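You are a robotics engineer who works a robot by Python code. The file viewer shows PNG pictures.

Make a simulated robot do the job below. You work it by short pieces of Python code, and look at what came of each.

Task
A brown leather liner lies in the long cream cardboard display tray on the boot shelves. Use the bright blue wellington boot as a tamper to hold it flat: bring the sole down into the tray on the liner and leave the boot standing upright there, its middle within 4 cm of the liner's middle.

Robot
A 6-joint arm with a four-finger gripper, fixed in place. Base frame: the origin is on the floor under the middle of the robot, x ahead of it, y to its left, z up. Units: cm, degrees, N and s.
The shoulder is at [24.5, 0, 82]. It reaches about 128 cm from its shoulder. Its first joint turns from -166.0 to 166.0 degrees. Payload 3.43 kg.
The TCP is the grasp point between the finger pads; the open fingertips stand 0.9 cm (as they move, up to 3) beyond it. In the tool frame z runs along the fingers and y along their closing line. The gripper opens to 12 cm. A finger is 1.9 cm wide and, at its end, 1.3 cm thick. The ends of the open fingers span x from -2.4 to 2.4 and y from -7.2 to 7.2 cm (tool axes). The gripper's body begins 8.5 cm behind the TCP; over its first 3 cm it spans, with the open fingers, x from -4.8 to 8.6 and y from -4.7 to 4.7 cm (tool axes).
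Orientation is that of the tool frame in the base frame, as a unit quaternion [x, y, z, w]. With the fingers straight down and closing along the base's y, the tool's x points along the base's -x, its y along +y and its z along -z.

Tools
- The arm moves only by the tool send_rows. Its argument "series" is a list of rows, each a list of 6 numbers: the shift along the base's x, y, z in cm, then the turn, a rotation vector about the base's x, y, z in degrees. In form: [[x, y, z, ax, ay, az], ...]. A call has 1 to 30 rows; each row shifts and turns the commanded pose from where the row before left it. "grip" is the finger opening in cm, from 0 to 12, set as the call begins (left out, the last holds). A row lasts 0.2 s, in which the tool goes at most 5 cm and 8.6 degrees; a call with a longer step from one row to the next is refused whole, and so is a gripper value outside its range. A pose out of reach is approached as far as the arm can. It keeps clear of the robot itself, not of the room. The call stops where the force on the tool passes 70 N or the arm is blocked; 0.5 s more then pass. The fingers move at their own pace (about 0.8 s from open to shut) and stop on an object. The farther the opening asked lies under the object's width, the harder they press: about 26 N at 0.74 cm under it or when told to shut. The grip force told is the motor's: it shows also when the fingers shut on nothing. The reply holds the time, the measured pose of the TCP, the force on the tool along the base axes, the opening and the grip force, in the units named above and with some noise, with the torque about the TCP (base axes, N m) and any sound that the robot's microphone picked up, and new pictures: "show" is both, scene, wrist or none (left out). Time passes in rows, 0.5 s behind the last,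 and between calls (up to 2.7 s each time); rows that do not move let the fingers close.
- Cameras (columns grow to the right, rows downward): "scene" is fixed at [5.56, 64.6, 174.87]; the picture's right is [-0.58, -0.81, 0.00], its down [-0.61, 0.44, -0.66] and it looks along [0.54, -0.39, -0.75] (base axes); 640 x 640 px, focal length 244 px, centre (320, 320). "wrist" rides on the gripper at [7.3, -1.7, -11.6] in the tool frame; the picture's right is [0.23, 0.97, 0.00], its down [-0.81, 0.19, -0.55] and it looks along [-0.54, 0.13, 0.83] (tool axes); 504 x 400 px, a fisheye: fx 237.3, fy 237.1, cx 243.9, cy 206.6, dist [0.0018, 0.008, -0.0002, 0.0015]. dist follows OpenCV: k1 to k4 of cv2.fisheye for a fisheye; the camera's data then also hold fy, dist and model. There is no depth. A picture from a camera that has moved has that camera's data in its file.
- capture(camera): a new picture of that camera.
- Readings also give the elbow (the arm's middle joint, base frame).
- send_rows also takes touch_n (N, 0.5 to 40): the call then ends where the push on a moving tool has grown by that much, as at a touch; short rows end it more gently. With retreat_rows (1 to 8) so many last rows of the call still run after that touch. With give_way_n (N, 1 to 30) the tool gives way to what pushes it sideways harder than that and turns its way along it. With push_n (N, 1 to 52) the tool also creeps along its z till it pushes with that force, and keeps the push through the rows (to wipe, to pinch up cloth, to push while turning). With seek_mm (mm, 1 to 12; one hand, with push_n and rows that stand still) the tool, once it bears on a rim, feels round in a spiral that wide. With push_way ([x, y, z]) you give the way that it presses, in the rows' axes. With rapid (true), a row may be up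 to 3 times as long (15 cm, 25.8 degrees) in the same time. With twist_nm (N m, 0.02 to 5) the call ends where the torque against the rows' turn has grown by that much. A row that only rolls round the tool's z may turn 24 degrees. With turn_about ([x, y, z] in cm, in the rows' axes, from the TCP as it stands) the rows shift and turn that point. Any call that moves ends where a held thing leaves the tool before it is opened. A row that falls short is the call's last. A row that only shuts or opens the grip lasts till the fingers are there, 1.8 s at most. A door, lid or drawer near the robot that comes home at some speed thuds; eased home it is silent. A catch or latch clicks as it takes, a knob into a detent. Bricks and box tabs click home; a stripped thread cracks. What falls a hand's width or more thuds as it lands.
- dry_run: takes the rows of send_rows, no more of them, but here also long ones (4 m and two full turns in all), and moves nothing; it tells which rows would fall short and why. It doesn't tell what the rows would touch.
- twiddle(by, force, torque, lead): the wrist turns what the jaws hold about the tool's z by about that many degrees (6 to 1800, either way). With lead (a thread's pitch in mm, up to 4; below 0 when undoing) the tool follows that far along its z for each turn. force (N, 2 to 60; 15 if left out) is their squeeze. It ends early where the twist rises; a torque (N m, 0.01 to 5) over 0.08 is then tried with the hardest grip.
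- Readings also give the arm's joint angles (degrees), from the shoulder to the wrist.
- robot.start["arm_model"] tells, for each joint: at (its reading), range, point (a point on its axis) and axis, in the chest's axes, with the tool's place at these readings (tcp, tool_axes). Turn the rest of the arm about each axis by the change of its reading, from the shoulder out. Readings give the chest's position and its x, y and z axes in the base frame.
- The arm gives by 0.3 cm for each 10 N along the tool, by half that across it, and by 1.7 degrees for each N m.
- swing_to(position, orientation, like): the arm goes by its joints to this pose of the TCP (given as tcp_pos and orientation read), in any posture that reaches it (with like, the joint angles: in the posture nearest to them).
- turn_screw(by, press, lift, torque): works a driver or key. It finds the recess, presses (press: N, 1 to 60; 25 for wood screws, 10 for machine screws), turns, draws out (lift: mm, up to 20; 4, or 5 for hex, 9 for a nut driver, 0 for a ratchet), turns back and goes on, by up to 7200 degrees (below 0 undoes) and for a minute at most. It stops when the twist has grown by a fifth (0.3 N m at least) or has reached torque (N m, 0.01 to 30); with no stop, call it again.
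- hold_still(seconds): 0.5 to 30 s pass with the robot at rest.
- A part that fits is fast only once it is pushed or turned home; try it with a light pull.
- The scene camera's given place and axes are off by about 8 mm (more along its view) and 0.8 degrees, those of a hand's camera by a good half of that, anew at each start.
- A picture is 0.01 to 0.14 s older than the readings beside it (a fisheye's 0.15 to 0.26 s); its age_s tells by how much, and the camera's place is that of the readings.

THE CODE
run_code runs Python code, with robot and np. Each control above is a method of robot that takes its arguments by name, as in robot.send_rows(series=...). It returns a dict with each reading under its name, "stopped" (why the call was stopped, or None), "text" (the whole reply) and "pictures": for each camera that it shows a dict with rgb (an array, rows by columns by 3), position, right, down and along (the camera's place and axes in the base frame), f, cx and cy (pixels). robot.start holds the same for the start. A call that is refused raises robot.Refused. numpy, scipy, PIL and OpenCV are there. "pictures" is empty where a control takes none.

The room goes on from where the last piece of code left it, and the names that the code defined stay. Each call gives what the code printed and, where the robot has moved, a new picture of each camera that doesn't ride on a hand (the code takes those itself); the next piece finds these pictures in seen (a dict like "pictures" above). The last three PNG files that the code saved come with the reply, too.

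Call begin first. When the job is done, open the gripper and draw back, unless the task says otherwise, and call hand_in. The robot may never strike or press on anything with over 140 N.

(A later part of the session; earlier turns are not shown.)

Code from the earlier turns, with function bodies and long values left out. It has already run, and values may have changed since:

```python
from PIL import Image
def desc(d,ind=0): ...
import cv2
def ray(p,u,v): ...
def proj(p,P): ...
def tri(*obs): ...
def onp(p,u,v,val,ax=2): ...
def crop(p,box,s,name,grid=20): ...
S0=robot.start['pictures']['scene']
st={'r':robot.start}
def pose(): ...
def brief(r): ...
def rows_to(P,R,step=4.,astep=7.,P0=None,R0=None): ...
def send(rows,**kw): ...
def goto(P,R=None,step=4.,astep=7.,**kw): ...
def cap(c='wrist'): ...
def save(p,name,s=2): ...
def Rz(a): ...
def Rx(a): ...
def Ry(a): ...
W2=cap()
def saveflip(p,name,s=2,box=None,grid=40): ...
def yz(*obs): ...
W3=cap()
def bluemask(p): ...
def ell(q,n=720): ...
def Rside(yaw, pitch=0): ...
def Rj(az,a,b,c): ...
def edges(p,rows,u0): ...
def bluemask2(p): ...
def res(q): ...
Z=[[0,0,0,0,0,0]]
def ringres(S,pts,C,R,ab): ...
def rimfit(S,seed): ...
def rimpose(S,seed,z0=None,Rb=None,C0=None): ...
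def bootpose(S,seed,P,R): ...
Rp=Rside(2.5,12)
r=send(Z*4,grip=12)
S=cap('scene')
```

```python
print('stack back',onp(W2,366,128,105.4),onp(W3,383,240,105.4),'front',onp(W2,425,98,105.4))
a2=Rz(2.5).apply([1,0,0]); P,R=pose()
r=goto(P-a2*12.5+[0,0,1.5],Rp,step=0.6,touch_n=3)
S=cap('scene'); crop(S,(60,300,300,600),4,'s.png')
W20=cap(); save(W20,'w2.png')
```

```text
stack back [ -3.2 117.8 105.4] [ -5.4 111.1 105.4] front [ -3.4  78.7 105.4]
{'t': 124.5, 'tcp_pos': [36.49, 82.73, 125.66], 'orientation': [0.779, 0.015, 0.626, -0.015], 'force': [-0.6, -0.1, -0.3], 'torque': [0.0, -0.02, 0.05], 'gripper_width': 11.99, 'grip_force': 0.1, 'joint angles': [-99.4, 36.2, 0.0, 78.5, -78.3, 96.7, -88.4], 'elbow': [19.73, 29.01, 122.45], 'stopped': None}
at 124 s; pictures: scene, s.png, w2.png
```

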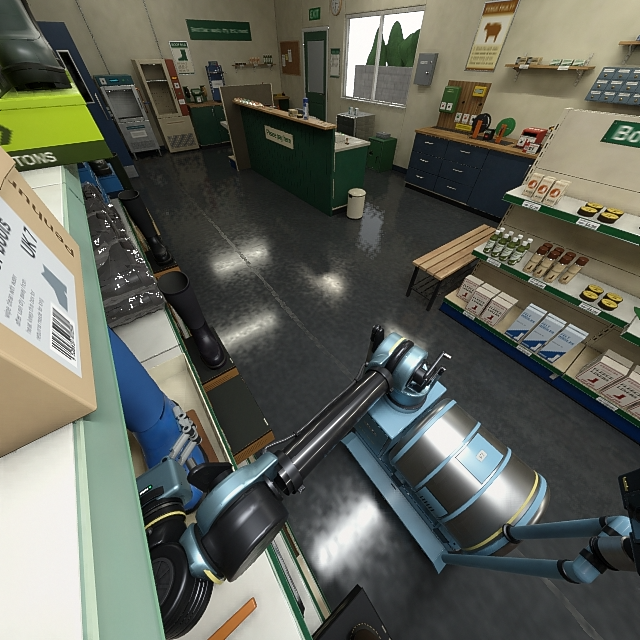

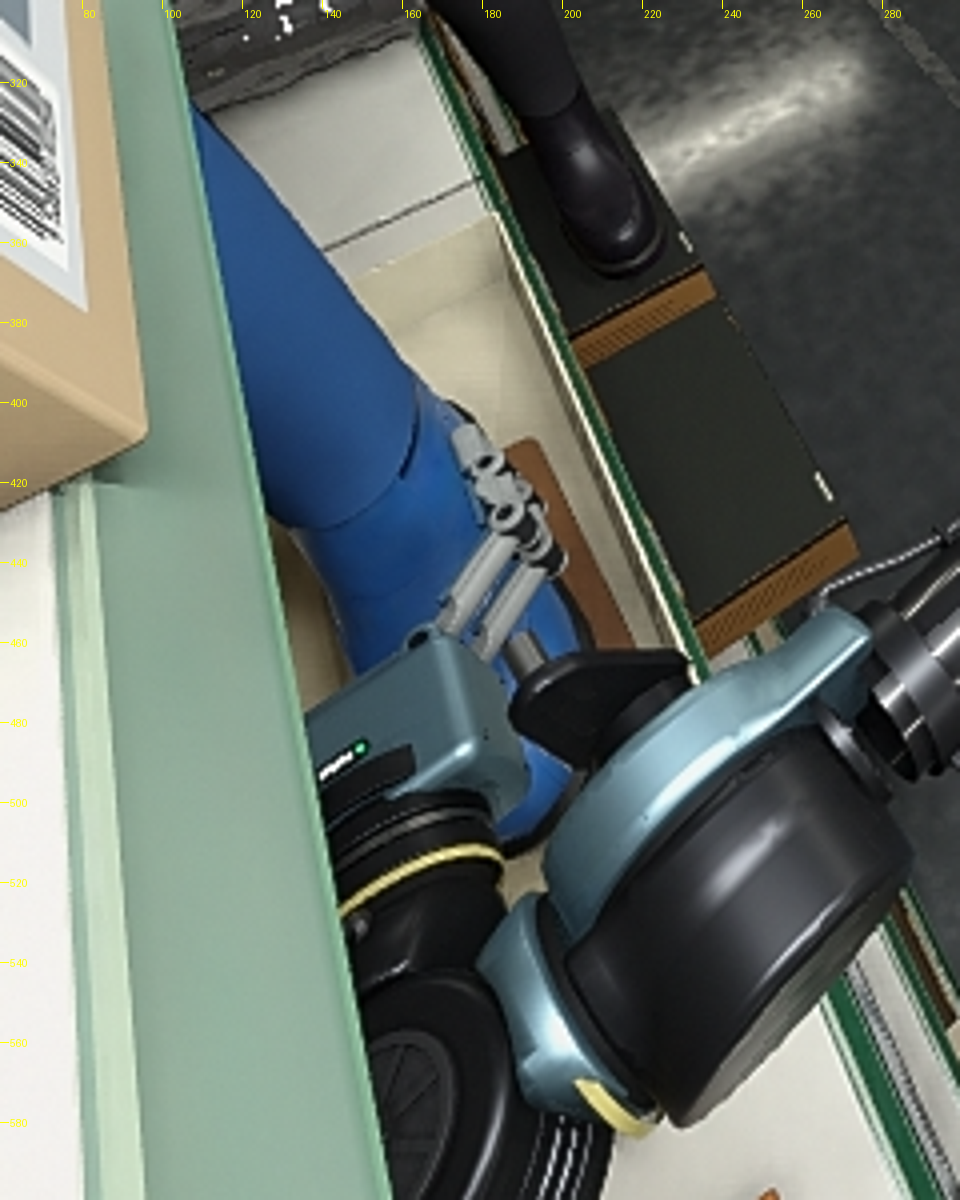

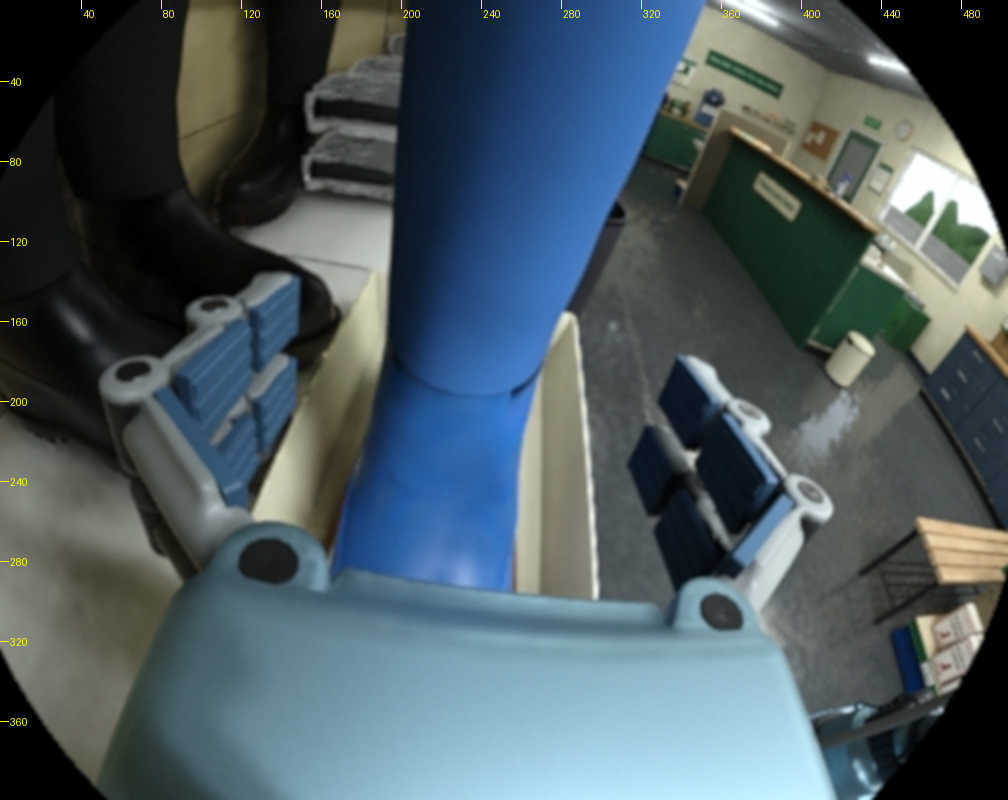

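```python
r=goto([35.8,70,126.5],Rp,step=0.7,touch_n=3)
if not r['stopped']:
    r=goto([42,55,128],Rside(20,15),step=2.5,astep=4)
S=cap('scene'); crop(S,(60,300,300,620),4,'s.png')
W21=cap(); save(W21,'w2.png')
```

```text
{'t': 130.1, 'tcp_pos': [35.53, 69.92, 126.4], 'orientation': [0.777, 0.019, 0.629, -0.015], 'force': [0.2, -1.5, -0.9], 'torque': [0.03, -0.04, -0.04], 'gripper_width': 11.99, 'grip_force': 0.0, 'joint angles': [-101.8, 19.0, 0.0, 86.9, -78.6, 99.1, -88.2], 'elbow': [21.09, 15.99, 129.09], 'stopped': None}
{'t': 132.4, 'tcp_pos': [42.0, 54.93, 127.57], 'orientation': [0.781, 0.134, 0.601, -0.105], 'force': [0.6, 0.0, -0.2], 'torque': [0.01, 0.04, 0.0], 'gripper_width': 11.99, 'grip_force': 0.0, 'joint angles': [-97.7, -7.7, 0.0, 86.4, -75.7, 78.2, -93.1], 'elbow': [25.58, -6.63, 131.47], 'stopped': None}
at 132 s; pictures: scene, s.png, w2.png
```

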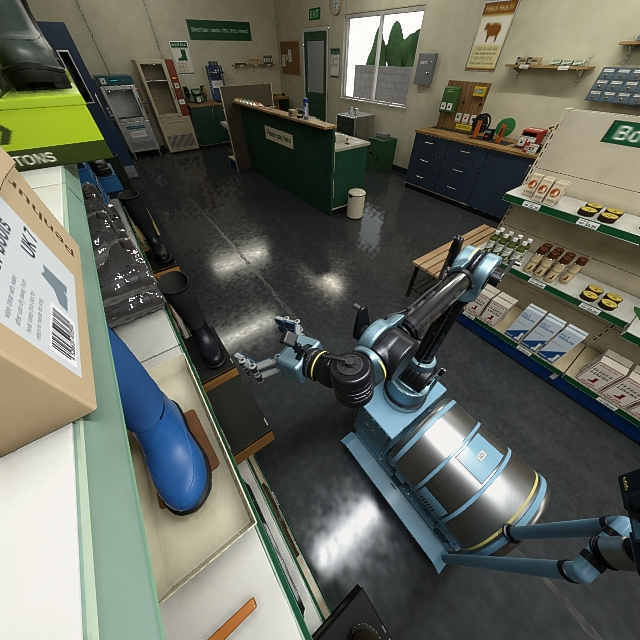

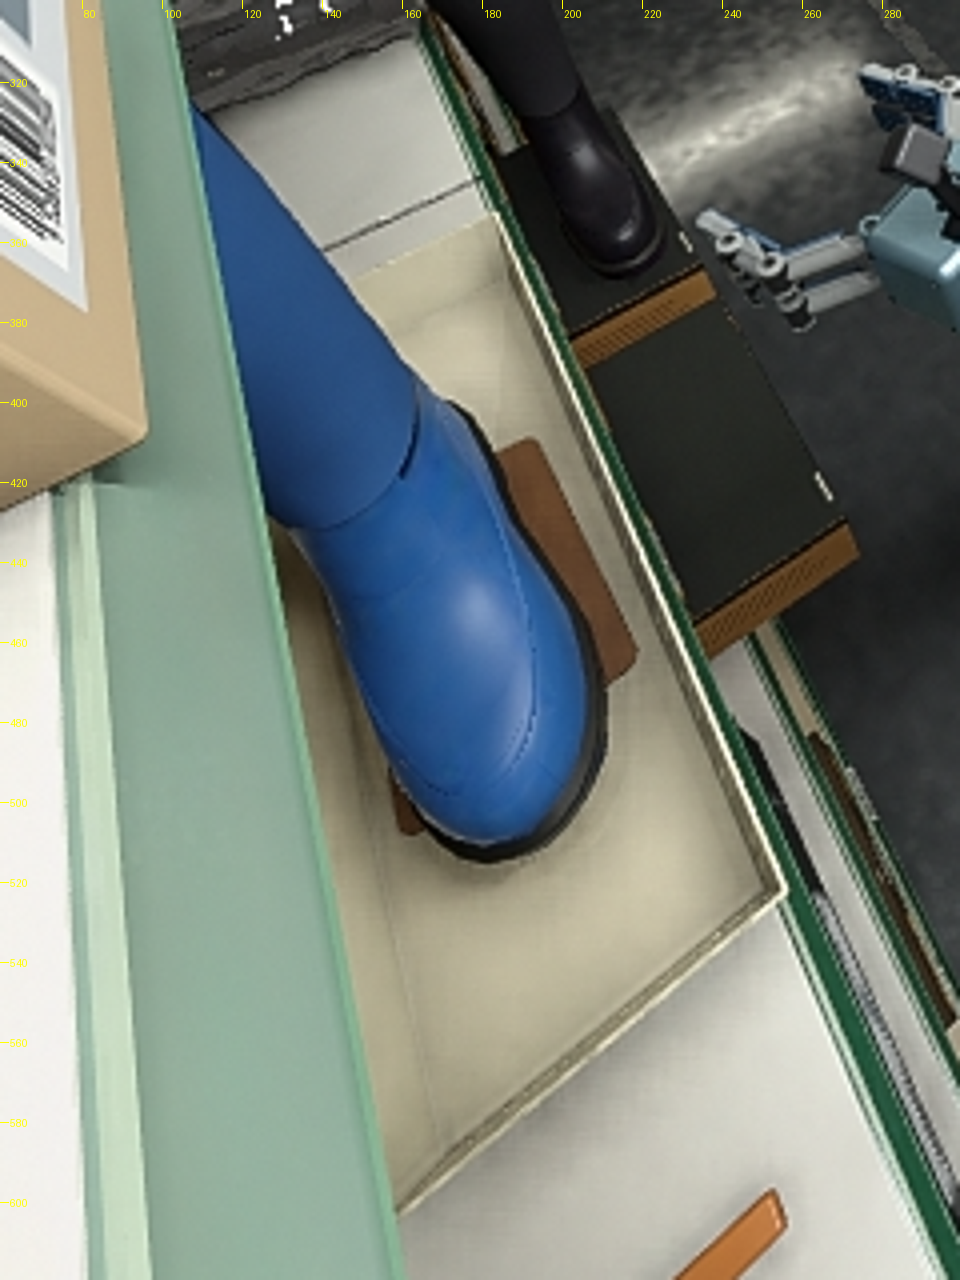

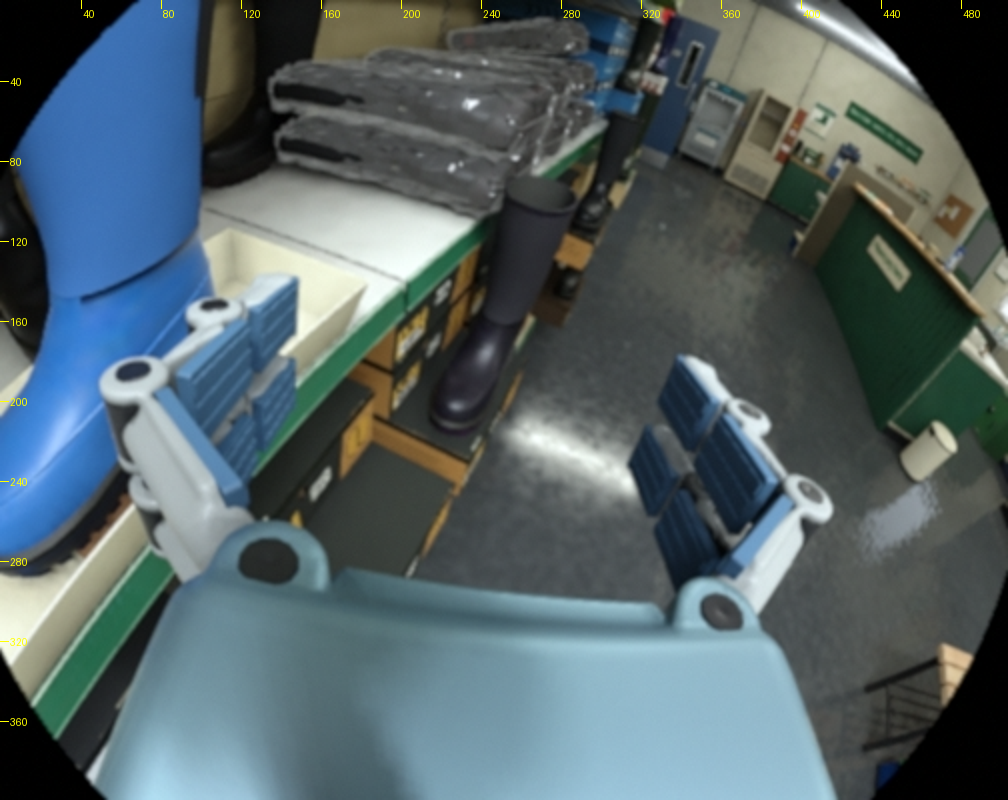

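```python
Rv=Rside(62,5)
rows=rows_to([46,60,134],Rv,step=2,astep=4)
d=robot.dry_run(series=rows)['text']; print(d)
if 'every row' in d:
    r=send(rows)
W22=cap(); save(W22,'w2.png')
S=cap('scene')
print('liner corners now',onp(S,194,408.5,106.5),onp(S,219.5,463,106.5),onp(S,159.5,510,106.5))
print('toe',onp(S,193,513,109),'heel side',onp(S,172,399,108.8))
diff=np.abs(cv2.GaussianBlur(S['rgb'],(5,5),0).astype(int)-cv2.GaussianBlur(S0['rgb'],(5,5),0).astype(int)).max(2)
Image.fromarray(np.clip(diff*4,0,255).astype(np.uint8)).save('d.png')
```

```text
every row is in reach
{'t': 135.6, 'tcp_pos': [45.97, 60.03, 134.22], 'orientation': [0.63, 0.381, 0.58, -0.349], 'force': [1.0, 0.0, 0.3], 'torque': [0.03, 0.0, 0.01], 'gripper_width': 11.99, 'grip_force': 0.0, 'joint angles': [-77.8, -16.4, 0.0, 80.9, -74.0, 16.4, -106.2], 'elbow': [21.5, -13.78, 130.01], 'stopped': None}
liner corners now [ 48.4  77.8 106.5] [ 31.   76.8 106.5] [ 29.8  90.9 106.5]
toe [ 24.3  84.3 109. ] heel side [ 53.3  81.6 108.8]
at 136 s; pictures: scene, w2.png, d.png
```

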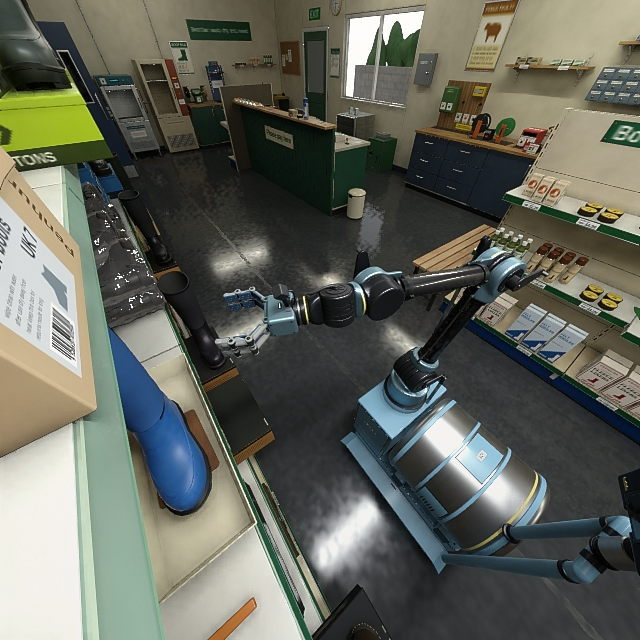

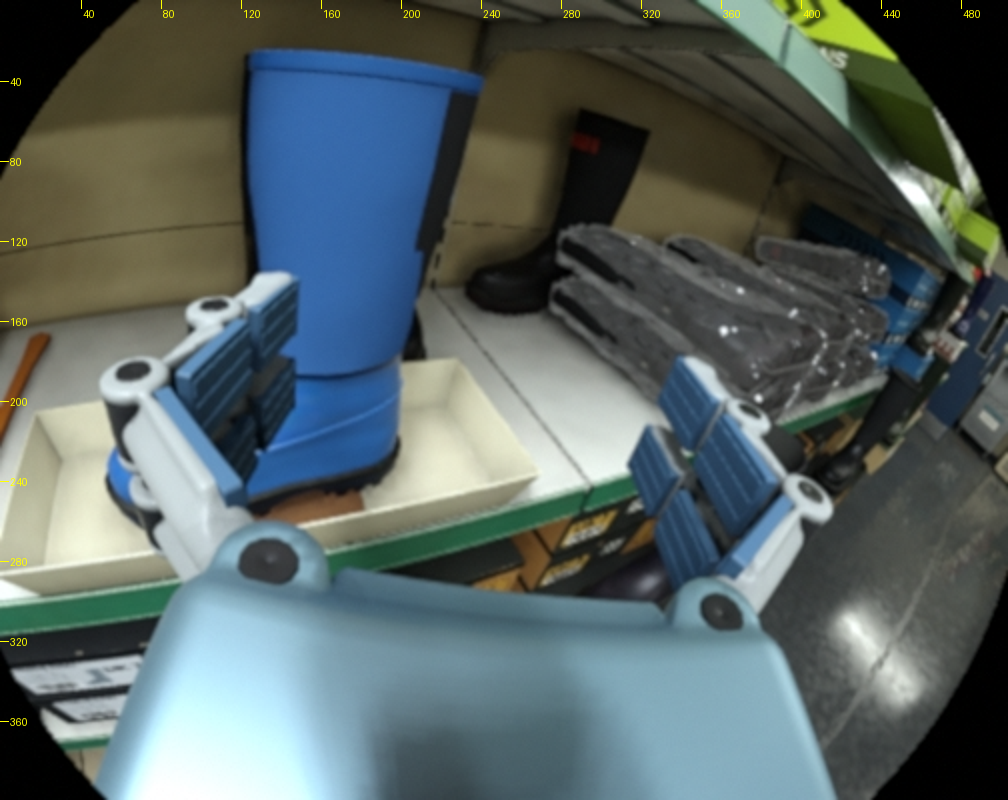

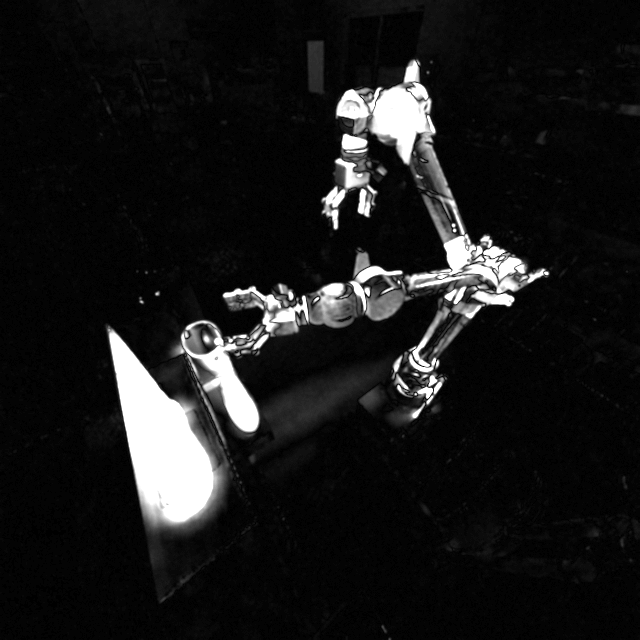

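Request:
hand_in()

```text
Handed in.
```

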